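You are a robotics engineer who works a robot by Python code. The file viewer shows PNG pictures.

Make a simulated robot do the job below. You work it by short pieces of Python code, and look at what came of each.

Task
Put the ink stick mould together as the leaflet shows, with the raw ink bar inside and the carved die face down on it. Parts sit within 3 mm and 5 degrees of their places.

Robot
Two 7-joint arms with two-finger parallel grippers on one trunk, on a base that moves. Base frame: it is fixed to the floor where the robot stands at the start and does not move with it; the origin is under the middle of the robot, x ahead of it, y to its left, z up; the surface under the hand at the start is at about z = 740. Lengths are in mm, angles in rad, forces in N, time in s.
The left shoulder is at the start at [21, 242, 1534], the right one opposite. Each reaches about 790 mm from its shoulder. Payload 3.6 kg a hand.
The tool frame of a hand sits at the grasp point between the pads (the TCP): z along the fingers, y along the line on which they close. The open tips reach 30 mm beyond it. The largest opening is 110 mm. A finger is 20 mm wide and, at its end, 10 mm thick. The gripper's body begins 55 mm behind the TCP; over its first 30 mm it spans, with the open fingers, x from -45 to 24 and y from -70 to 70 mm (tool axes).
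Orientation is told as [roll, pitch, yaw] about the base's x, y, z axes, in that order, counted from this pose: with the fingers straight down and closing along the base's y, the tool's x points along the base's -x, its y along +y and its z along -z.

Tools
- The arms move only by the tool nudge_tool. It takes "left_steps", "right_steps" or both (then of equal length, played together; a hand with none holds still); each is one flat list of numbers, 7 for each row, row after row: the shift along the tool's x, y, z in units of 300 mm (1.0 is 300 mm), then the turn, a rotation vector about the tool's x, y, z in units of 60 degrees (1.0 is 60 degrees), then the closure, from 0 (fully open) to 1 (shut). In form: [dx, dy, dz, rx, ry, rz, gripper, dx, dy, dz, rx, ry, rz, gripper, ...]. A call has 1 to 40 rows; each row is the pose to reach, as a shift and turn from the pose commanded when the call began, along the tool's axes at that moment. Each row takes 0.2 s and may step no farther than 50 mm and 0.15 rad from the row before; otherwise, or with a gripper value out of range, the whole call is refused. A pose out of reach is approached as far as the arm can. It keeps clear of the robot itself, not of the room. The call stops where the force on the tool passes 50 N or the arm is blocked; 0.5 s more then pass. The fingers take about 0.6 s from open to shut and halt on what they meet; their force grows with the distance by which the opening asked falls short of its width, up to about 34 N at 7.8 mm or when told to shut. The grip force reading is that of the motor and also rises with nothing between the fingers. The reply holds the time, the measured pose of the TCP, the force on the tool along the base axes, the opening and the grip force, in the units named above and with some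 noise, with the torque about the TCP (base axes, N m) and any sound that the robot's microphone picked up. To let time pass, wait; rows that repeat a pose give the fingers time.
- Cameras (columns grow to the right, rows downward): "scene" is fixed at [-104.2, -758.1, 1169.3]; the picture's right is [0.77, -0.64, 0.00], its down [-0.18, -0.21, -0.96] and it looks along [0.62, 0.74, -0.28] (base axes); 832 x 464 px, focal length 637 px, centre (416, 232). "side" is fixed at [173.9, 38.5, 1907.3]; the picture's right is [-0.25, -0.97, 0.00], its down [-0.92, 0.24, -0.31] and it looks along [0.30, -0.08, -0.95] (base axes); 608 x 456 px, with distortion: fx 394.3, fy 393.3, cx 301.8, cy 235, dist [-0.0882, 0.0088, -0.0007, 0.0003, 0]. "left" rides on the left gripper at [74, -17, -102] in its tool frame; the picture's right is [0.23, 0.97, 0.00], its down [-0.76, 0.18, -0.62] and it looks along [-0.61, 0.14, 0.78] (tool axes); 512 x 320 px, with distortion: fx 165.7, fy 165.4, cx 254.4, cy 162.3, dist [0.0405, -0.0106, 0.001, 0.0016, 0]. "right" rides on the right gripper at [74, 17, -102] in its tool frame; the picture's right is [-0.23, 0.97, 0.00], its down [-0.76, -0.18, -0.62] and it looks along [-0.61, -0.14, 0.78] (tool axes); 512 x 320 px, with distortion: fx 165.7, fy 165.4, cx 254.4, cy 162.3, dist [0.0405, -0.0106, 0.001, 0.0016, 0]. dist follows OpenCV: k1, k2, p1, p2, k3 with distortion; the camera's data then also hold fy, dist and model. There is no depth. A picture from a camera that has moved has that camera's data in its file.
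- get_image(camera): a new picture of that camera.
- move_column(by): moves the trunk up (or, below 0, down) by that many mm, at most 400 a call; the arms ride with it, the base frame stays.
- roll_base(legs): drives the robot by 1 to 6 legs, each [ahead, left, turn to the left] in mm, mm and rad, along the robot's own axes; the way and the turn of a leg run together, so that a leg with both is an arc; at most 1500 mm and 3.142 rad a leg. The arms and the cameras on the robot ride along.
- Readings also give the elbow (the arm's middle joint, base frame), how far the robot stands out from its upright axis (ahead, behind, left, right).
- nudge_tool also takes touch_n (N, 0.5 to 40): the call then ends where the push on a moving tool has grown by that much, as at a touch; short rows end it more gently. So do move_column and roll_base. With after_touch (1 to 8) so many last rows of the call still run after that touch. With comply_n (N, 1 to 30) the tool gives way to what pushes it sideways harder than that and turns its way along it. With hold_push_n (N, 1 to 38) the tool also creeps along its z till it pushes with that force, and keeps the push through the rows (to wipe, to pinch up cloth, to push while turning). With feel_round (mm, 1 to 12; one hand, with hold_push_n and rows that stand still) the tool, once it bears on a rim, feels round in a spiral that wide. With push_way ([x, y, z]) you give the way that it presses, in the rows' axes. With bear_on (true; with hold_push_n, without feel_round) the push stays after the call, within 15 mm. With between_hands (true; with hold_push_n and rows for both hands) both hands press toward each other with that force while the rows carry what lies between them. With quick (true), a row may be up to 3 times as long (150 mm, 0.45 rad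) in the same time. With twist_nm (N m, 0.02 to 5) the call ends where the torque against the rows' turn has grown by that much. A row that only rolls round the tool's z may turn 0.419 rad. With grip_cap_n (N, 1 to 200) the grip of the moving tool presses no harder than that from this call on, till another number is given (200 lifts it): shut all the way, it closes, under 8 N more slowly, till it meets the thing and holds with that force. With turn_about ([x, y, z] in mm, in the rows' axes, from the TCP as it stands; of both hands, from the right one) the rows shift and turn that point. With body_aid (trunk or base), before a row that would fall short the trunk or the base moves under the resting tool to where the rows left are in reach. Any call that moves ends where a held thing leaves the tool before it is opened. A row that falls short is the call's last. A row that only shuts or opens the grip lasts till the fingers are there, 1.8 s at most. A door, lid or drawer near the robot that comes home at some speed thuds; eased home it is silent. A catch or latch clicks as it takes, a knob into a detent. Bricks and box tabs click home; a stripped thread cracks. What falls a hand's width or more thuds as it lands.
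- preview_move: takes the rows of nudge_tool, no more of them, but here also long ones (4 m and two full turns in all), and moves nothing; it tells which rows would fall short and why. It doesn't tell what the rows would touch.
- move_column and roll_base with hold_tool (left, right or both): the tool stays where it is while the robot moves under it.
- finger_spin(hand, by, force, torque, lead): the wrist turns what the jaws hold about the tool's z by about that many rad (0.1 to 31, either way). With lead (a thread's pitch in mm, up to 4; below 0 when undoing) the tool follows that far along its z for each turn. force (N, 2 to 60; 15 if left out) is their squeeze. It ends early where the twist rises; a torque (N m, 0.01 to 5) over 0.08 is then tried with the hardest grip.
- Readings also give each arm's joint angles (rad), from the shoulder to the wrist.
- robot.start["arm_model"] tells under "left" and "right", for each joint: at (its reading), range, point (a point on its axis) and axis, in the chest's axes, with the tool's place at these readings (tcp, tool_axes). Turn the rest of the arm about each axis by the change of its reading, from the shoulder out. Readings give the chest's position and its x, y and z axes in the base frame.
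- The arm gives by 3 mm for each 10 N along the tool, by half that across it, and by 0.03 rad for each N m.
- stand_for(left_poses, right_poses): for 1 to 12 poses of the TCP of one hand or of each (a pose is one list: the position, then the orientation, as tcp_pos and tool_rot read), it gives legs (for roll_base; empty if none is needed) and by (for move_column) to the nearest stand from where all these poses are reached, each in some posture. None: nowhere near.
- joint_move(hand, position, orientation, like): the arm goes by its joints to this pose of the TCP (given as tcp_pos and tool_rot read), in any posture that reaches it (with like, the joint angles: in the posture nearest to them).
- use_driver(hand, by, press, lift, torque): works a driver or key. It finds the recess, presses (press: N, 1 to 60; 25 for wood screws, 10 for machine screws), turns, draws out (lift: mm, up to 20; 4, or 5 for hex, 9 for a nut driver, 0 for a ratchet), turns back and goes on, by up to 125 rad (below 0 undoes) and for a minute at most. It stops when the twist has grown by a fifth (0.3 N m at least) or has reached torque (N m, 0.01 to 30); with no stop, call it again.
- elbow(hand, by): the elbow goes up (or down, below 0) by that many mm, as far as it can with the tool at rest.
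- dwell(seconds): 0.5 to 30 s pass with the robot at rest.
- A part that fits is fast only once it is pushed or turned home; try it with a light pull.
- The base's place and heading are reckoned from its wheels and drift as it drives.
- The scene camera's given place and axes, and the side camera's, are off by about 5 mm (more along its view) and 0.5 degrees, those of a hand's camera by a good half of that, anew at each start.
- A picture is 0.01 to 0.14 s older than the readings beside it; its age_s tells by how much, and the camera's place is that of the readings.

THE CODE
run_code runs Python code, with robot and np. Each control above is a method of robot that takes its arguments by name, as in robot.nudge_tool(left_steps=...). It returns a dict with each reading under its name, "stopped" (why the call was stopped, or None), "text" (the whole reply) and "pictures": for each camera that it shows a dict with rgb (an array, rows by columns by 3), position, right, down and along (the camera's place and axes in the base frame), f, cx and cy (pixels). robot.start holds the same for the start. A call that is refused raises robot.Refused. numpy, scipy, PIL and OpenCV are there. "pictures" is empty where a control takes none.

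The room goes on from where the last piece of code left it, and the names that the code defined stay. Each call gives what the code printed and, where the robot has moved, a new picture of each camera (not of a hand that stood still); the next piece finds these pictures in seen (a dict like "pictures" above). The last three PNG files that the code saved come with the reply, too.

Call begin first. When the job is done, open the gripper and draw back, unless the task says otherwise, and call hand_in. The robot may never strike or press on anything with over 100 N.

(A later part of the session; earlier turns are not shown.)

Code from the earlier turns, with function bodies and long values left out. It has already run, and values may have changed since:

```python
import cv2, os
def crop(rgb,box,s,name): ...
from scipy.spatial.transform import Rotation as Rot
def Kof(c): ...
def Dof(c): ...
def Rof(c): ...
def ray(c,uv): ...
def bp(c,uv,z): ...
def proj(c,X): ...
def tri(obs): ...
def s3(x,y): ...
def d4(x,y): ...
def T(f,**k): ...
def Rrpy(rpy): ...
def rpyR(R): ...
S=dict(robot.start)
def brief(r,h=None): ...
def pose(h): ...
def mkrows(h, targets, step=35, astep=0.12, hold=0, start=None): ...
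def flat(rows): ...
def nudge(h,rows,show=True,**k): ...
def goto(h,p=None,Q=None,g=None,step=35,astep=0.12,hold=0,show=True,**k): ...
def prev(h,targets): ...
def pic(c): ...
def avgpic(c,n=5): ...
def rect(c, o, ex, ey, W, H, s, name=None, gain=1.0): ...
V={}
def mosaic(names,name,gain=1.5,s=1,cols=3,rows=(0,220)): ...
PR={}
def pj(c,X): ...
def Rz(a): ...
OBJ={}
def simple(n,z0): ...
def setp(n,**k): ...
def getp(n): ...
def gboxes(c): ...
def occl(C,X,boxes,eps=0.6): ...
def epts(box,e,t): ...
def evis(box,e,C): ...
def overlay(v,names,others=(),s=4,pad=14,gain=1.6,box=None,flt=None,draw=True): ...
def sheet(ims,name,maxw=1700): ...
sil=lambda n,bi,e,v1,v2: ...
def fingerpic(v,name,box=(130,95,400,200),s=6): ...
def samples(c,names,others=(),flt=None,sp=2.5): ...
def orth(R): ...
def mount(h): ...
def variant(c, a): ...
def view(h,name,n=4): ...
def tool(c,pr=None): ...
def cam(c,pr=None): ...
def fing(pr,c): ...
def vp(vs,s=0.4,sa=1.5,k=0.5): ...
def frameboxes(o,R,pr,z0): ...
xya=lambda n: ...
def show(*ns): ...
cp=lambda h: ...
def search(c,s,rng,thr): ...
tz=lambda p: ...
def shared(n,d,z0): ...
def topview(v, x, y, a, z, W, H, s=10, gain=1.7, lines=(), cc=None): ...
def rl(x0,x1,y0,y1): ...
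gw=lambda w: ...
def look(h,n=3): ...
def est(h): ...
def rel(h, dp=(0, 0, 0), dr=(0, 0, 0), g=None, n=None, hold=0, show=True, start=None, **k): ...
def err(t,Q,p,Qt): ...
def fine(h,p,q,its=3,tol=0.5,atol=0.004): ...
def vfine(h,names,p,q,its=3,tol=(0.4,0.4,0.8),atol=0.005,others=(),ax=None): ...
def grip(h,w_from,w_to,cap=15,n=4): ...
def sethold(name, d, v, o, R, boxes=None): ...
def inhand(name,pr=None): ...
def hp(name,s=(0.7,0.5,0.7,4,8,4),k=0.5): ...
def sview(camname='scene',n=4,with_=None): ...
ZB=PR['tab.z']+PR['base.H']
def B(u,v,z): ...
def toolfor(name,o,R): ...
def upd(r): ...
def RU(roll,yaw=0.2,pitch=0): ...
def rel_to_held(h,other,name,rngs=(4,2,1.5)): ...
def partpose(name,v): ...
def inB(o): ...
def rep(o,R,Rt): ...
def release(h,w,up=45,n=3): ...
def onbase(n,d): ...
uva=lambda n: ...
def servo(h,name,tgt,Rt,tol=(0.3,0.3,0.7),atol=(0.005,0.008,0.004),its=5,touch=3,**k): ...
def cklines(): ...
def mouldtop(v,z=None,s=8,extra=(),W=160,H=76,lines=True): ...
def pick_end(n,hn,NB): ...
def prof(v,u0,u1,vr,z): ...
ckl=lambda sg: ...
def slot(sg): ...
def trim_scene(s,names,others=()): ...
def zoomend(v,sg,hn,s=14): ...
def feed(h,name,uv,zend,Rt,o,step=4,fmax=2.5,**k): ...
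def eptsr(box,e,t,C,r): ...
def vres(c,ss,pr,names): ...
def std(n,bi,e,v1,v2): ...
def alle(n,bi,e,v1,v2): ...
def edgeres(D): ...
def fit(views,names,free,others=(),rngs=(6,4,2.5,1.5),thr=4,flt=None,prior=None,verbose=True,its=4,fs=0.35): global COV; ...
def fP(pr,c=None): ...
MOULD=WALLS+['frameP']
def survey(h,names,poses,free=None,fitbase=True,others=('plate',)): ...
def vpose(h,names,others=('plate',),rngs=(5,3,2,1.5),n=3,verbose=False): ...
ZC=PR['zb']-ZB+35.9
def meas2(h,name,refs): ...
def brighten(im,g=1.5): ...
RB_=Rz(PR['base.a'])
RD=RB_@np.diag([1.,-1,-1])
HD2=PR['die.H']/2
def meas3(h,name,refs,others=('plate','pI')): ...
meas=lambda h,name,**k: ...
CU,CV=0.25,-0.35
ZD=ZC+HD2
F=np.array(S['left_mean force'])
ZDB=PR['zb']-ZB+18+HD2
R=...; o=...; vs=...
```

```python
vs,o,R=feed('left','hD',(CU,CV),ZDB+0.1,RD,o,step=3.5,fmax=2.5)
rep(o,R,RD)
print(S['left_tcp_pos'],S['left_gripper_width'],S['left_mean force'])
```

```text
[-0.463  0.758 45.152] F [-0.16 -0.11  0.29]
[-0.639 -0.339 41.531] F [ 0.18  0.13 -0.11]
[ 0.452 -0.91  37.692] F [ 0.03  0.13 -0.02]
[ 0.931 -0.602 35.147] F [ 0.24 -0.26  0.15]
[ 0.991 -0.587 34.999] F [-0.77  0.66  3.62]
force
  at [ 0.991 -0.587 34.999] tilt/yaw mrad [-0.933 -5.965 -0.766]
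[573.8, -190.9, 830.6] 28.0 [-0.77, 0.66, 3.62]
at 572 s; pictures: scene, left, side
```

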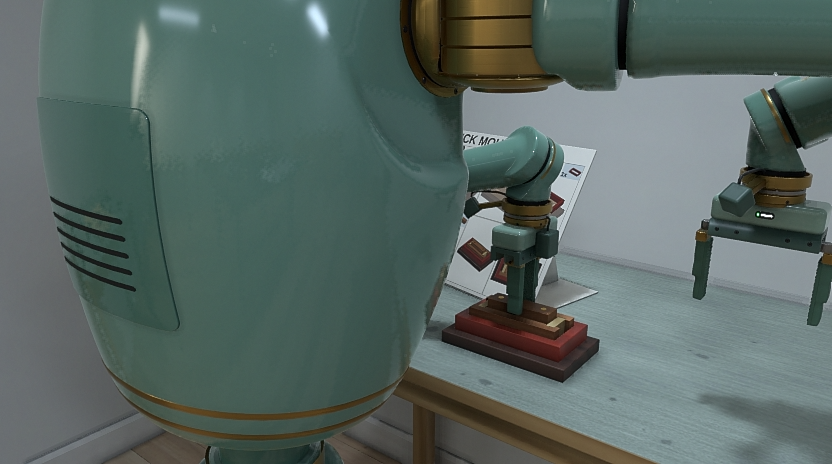

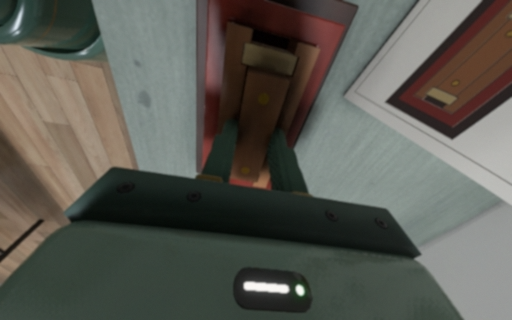

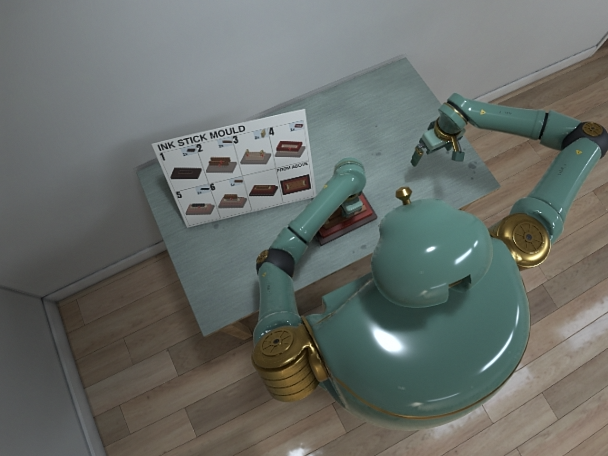

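```python
print({k:round(v,2) for k,v in PR.items() if k.split('.')[0] in ('die','hD','ink','pA','pB','base','cheek','inkP','pI')})
r=nudge('left',[[0,0,0,0,0,0,gw(40)]]*4)
print(S['left_tcp_pos'],S['left_gripper_width'],S['left_mean force'])
r=rel('left',(0,0,50),n=4,touch_n=4)
print(r['stopped'],S['left_tcp_pos'])
```

```text
{'base.x': 573.55, 'base.y': -190.59, 'base.a': 0.21, 'base.W': 119.53, 'base.L': 199.58, 'base.H': 19.53, 'die.x': 660.61, 'die.y': -397.68, 'die.a': -2.51, 'die.W': 28.7, 'die.L': 99.0, 'die.H': 29.7, 'ink.x': 472.29, 'ink.y': -35.26, 'ink.a': -1.06, 'ink.W': 27.0, 'ink.L': 97.35, 'ink.H': 12.0, 'pA.u': -23.09, 'pA.v': -0.61, 'pA.a': -0.0, 'pA.z': 0.0, 'pB.u': 23.53, 'pB.v': -0.36, 'pB.a': 0.0, 'pB.z': 0.0, 'base.r': 1.26, 'die.r': 0.9, 'ink.r': 2.0, 'pI.u': 0.1, 'pI.v': -1.2, 'pI.a': 0.0, 'pI.z': 6.0, 'hD.x': 0.05, 'hD.y': 0.12, 'hD.z': 0.2, 'hD.rx': -1, 'hD.ry': -1, 'hD.rz': 0.7}
left pos [574.9, -191.5, 828.9] rot [-0.002, 0.001, -1.362] F [-0.6, -0.6, 0.1] Tq [-0.01, -0.01, -0.01] w 39.8 gf 0.0
[574.9, -191.5, 828.9] 39.8 [0.09, 0.41, 0.71]
left pos [572.9, -188.8, 879.5] rot [0.0, -0.001, -1.362] F [0.7, -0.1, -0.2] Tq [0.02, 0.01, 0.01] w 39.8 gf 0.1
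None [572.9, -188.8, 879.5]
at 575 s; pictures: scene, left, side
```

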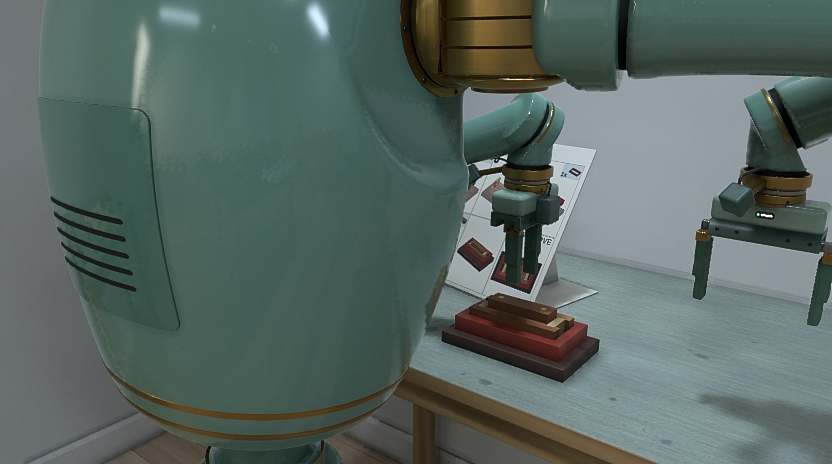

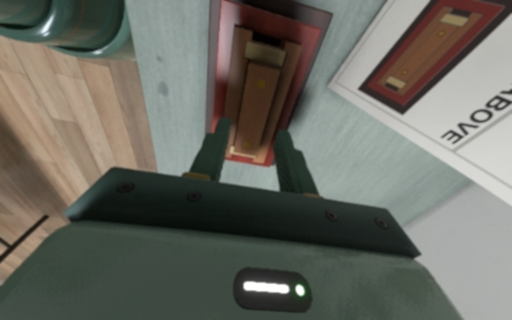

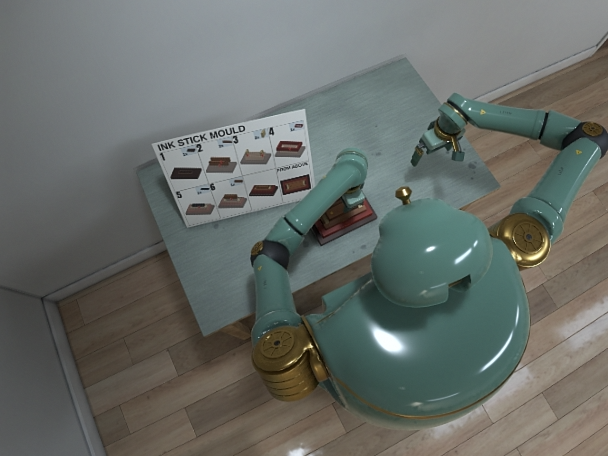

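```python
onbase('pD','die');setp('pD',u=0.3,v=-0.4,a=0,z=19.0)
if 'pD' not in globals().get('RAD',{}): pass
print(PR['ck.H'],PR['zb'],{k:round(v,2) for k,v in PR.items() if k.startswith('plate') or k.startswith('en.') or k.startswith('ck.')})
vF=[look('left')]
sheet([overlay(vF[0],['pD']+MOULD+['base'],s=4,flt=alle),overlay(vF[0],['pD']+MOULD+['base'],s=4,flt=alle,draw=False)],'a.png')
```

```text
35.9 759.9 {'plate.W': 29.0, 'plate.L': 99.0, 'plate.H': 6.0, 'ck.W': 15.66, 'ck.L': 140.24, 'ck.H': 35.9, 'en.W': 11.5, 'en.L': 36.8, 'en.H': 35.6}
at 576 s; pictures: scene, side, a.png
```

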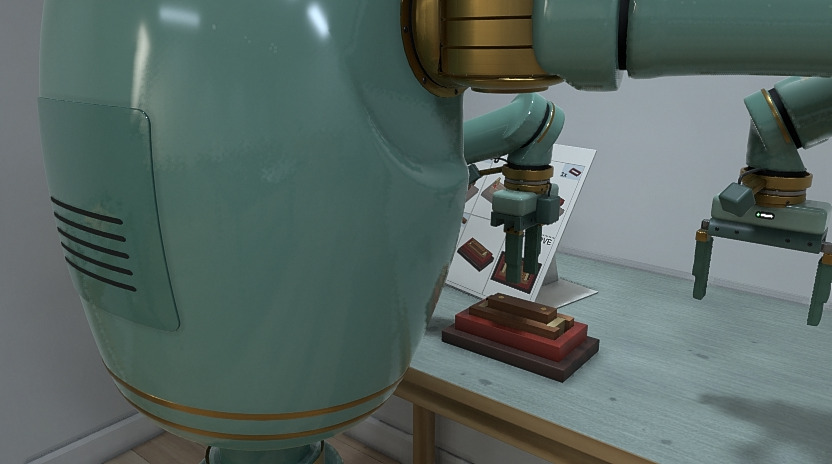

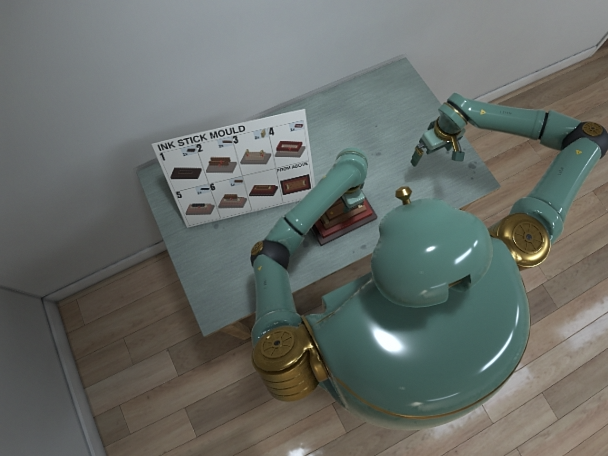

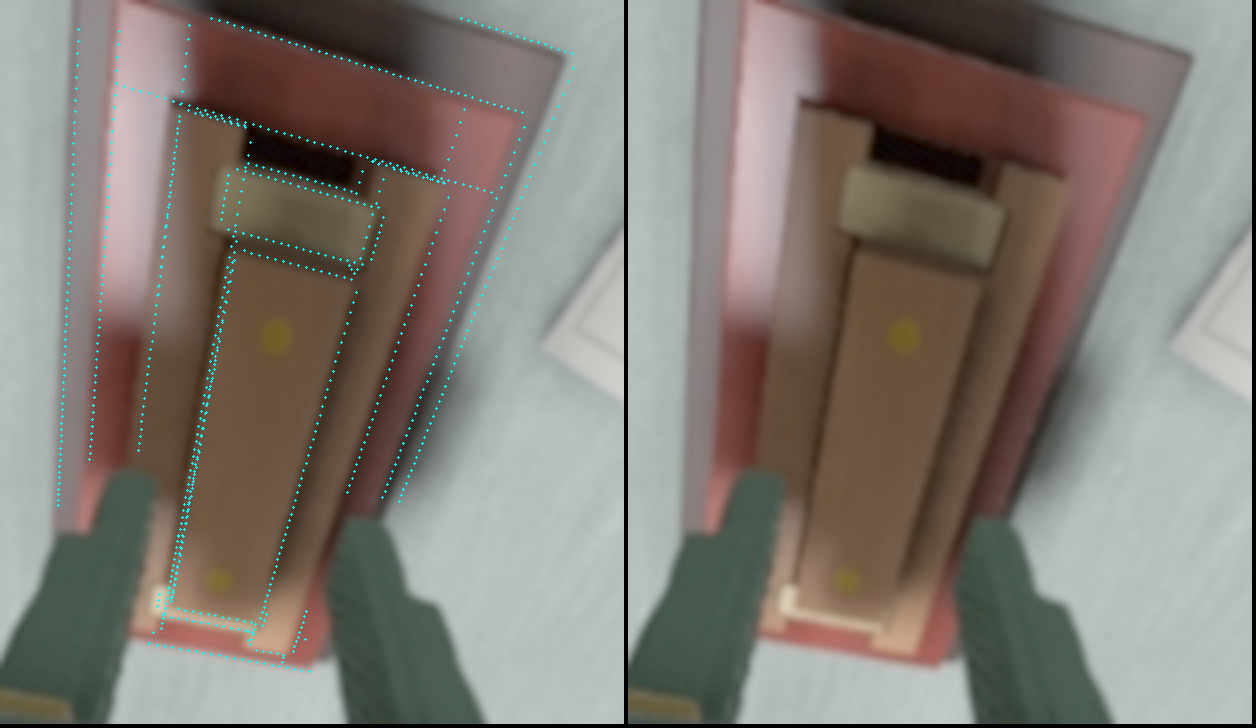

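```python
r=rel('left',(0,0,25),n=2,show=False)
poses=[(B(-35,0,135),RU(0,-0.6),0.0),(B(-50,0,120),RU(0,0.21),0.0),(B(-85,10,110),RU(0,0.21),0.0)]
for p,q,g in poses:
    print(prev('left',[(p,q if np.shape(q)==(3,3) else Rrpy(q),g)]) if False else '',np.round(p))
    goto('left',p,q,g,show=True);vF.append(look('left'))
vF.append(sview())
sheet([overlay(v,['pD']+MOULD+['base'],s=3,flt=alle,draw=False) for v in vF[1:]],'a.png')
```

```text
[ 539. -198.  895.]
left pos [539.6, -199.9, 895.4] rot [-0.002, 0.0, -0.595] F [0.3, 0.7, -0.1] Tq [-0.03, 0.0, 0.0] w 109.9 gf 0.0
 [ 525. -201.  880.]
left pos [523.1, -199.9, 879.6] rot [0.002, 0.001, 0.219] F [-0.1, -0.3, -0.1] Tq [0.0, 0.01, -0.01] w 109.9 gf 0.0
 [ 488. -199.  870.]
left pos [486.2, -198.7, 869.8] rot [0.001, -0.004, 0.207] F [-0.1, 0.0, 0.4] Tq [-0.02, 0.02, 0.02] w 109.9 gf 0.2
at 582 s; pictures: scene, left, side, a.png
```

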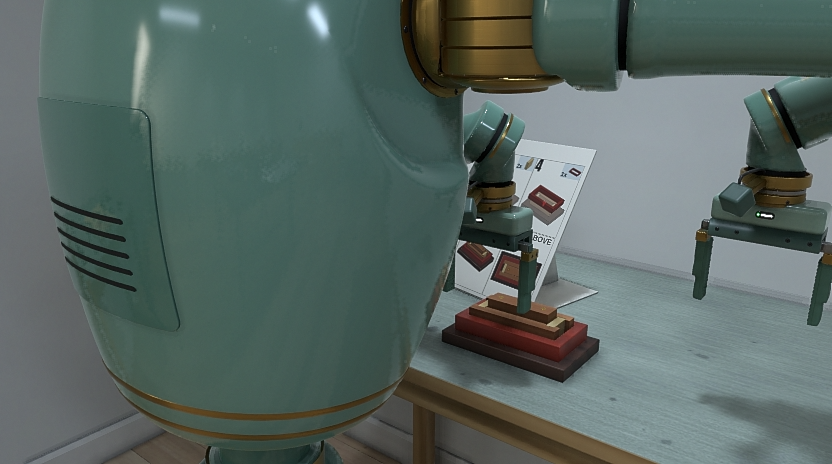

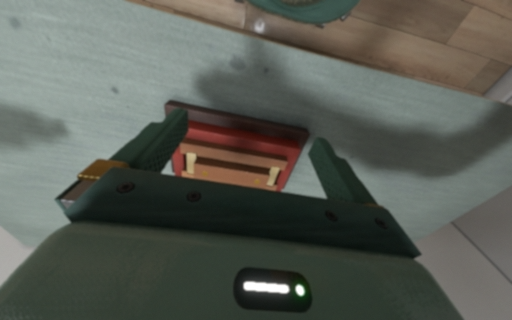

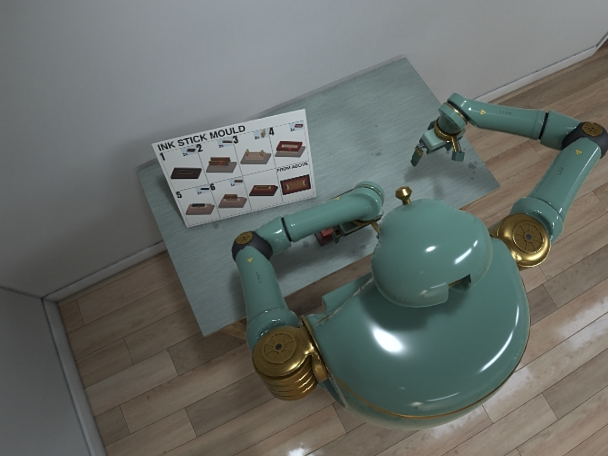

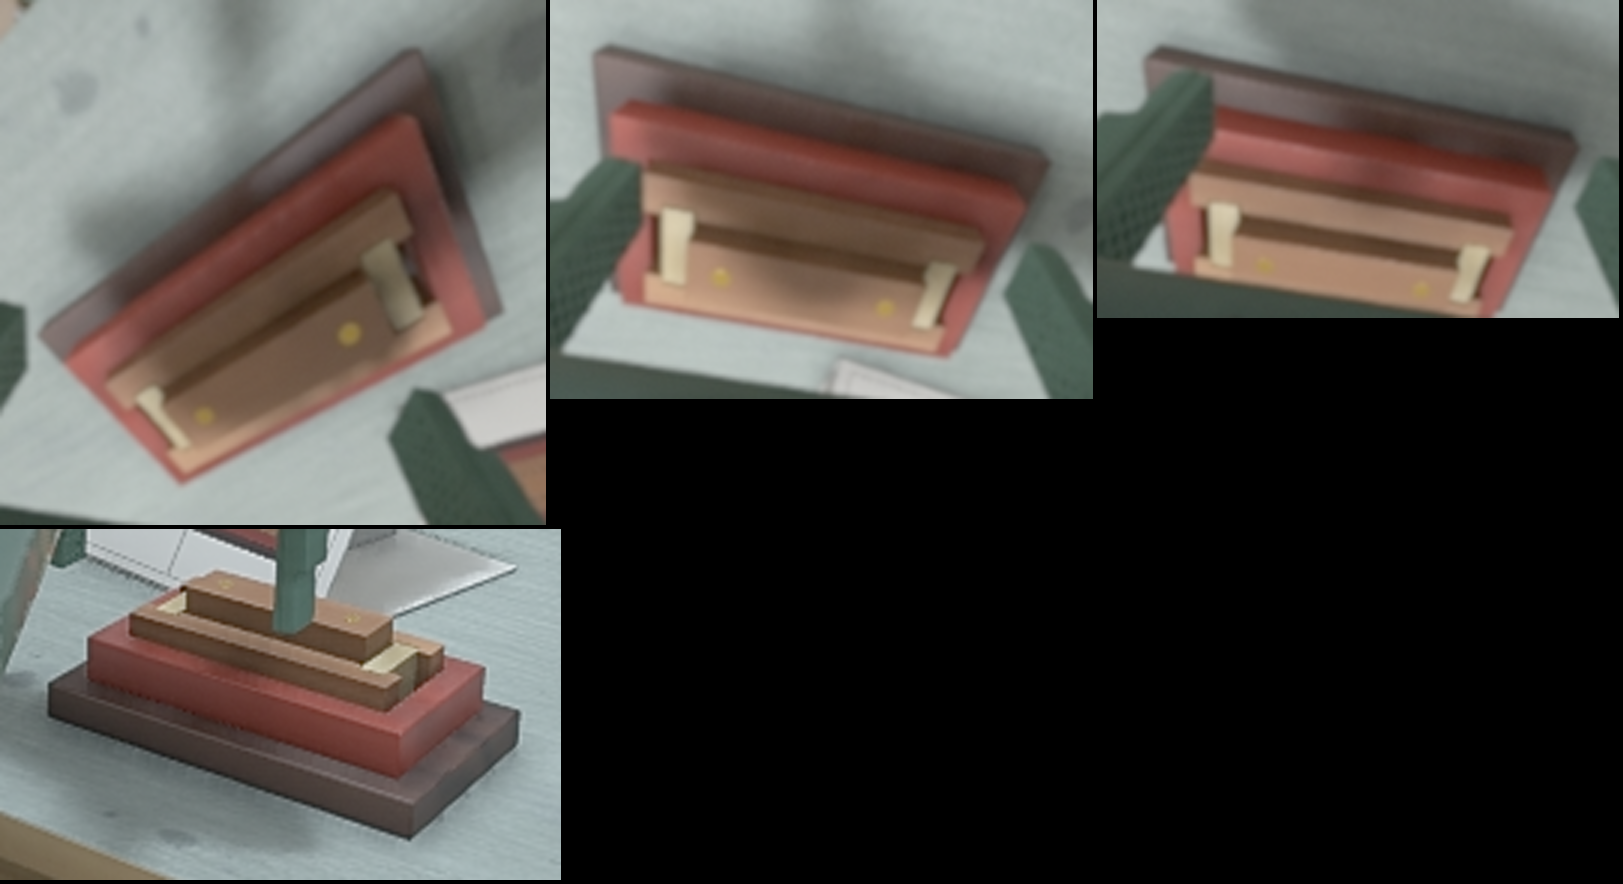

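```python
goto('left',(470,-120,920),RU(0,0.2),0.0)
goto('left',(440,150,930),RU(0,0.2),0.0)
vF[-1]=sview()
hv=vF[:-1]
names=['base','pD']+MOULD
fit(hv,names,[],others=('plate',),rngs=(4,3,2),thr=4,flt=std,prior=vp(hv,1.2,2),verbose=False,its=2)
fr=[k for n in ['pD']+MOULD for k in uva(n)]+['pD.z']
pri={**vp(hv,0.8,1.8),**{k:(PR[k],(0.04 if k.endswith('.a') else 3)) for k in fr}}
fit(vF,names,[],others=('plate',),rngs=(2.5,1.5),thr=4,flt=std,prior=pri)
show(*names)
print('die z',PR['pD.z'],COV['pD.z'],'top above cheeks',PR['pD.z']+PR['die.H']-PR['ck.H'])
sheet([overlay(vF[-1],names,s=6,flt=alle,draw=False),overlay(vF[-1],names,s=6,flt=alle),overlay(vF[2],names,s=5,flt=alle)],'a.png')
```

```text
left pos [469.7, -119.4, 920.3] rot [-0.002, -0.002, 0.195] F [0.1, -0.3, -0.2] Tq [0.03, 0.0, 0.03] w 109.9 gf 0.1
left pos [441.5, 149.1, 929.4] rot [-0.005, 0.004, 0.204] F [0.9, 0.3, -0.4] Tq [0.0, 0.0, -0.02] w 109.9 gf 0.1
resid {'v380': (500, 0.2), 'v381': (490, 0.15), 'v382': (417, 0.14), 'v383': (233, 0.18), 's385': (324, 0.13)}
base {'x': (573.55,), 'y': (-190.59,), 'a': (0.2098,), 'W': (119.53,), 'L': (199.58,), 'H': (19.53,), 'r': (1.2616,)}
pD {'u': (1.1335, 0.15), 'v': (-0.6791, 0.13), 'a': (-0.0034, 0.004), 'z': (19.56, 0.194)}
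pA {'u': (-23.46, 0.136), 'v': (-0.3954, 0.134), 'a': (0.0021, 0.003), 'z': (0.0,)}
pB {'u': (23.62, 0.152), 'v': (-0.2706, 0.127), 'a': (-0.0017, 0.003), 'z': (0.0,)}
pE1 {'u': (-0.1805, 0.168), 'v': (56.9, 0.12), 'a': (-1.5677, 0.009), 'z': (0.0,)}
pE2 {'u': (-0.3546, 0.324), 'v': (-57.65, 0.17), 'a': (-1.5775, 0.012), 'z': (0.0,)}
frameP {'u': (0.4966, 0.103), 'v': (0.0475, 0.089), 'a': (-0.0036, 0.002), 'z': (0.0,)}
die z 19.559430547420067 0.19372088139213384 top above cheeks 13.359430547420068
at 585 s; pictures: scene, left, side
```

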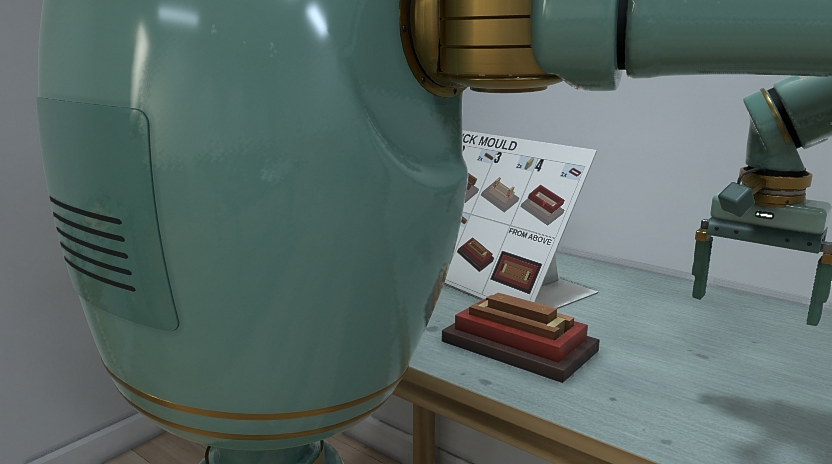

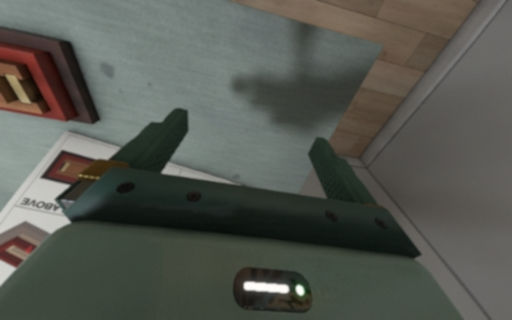

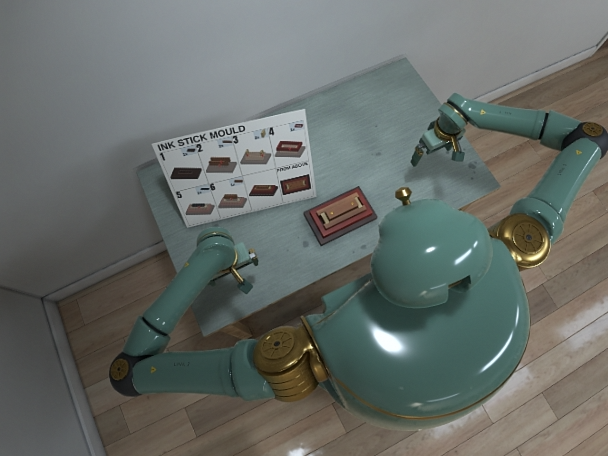

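```python
def fD(pr,c=None):
    Rb=Rz(pr['base.a']);o=np.array([pr['base.x'],pr['base.y'],pr['zb']])+Rb@[pr['pD.u'],pr['pD.v'],pr['pD.z']+pr['die.H']]
    Rr=Rb@Rot.from_rotvec([pr['pD.rx'],pr['pD.ry'],pr['pD.a']]).as_matrix()
    return [(o,Rr,np.array([-pr['die.W']/2,-pr['die.L']/2,-pr['die.H']]),np.array([pr['die.W']/2,pr['die.L']/2,0]))]
OBJ['pD']=fD;setp('pD',rx=0,ry=0)
pri2={**pri,'pD.rx':(0,0.1),'pD.ry':(0,0.1)}
fit(vF,names,[],others=('plate',),rngs=(2,1.5),thr=4,flt=std,prior=pri2)
show('pD')
im1=overlay(vF[-1],names,s=4,flt=alle,draw=False);im2=overlay(vF[-1],names,s=4,flt=alle)
from PIL import Image
lf=np.asarray(V[vF[-1]]['rgb'],np.float32)[215:300,450:560]
lf=np.clip(cv2.resize(np.clip(255*(lf/255)**(1/1.6),0,255),None,fx=6,fy=6,interpolation=cv2.INTER_CUBIC),0,255).astype(np.uint8)
sheet([im1,im2,lf],'b.png')
import os;print([f for f in os.listdir('.') if f.endswith('.png')])
```

```text
resid {'v380': (497, 0.19), 'v381': (482, 0.15), 'v382': (411, 0.14), 'v383': (225, 0.18), 's385': (322, 0.14)}
pD {'u': (1.2321, 0.186), 'v': (-0.9344, 0.162), 'a': (0.0016, 0.004), 'z': (19.5, 0.193), 'rx': (0.0142, 0.006), 'ry': (0.0068, 0.008)}
['a.png', 'c.png', 'b.png']
at 585 s; pictures: b.png
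```

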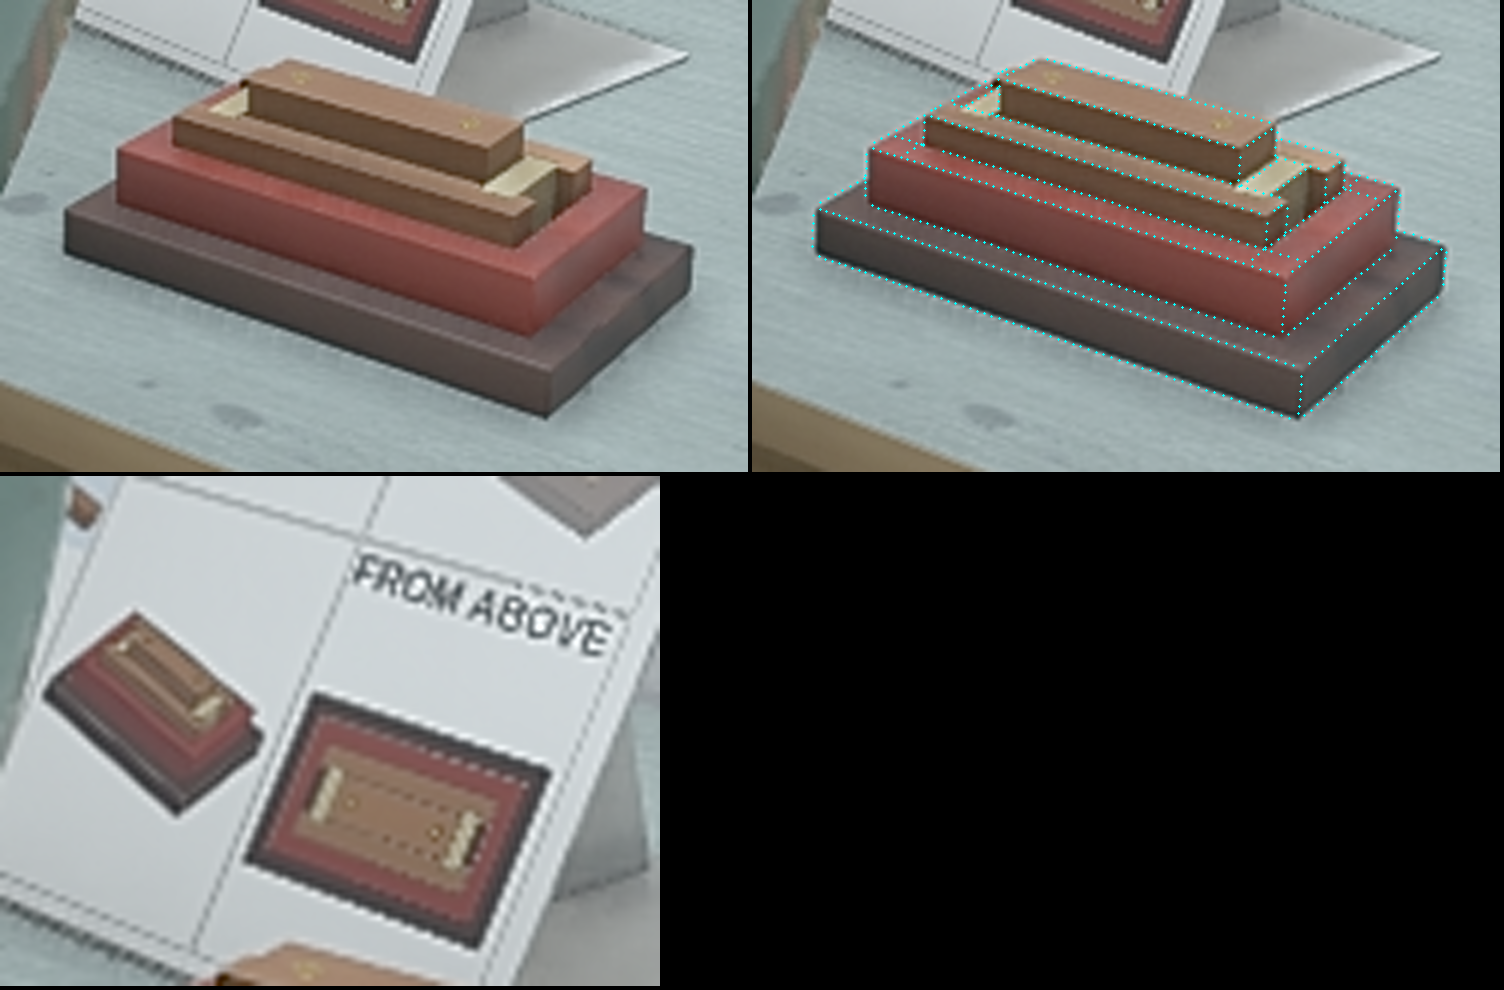

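Request:
hand_in()

```text
Handed in.
```

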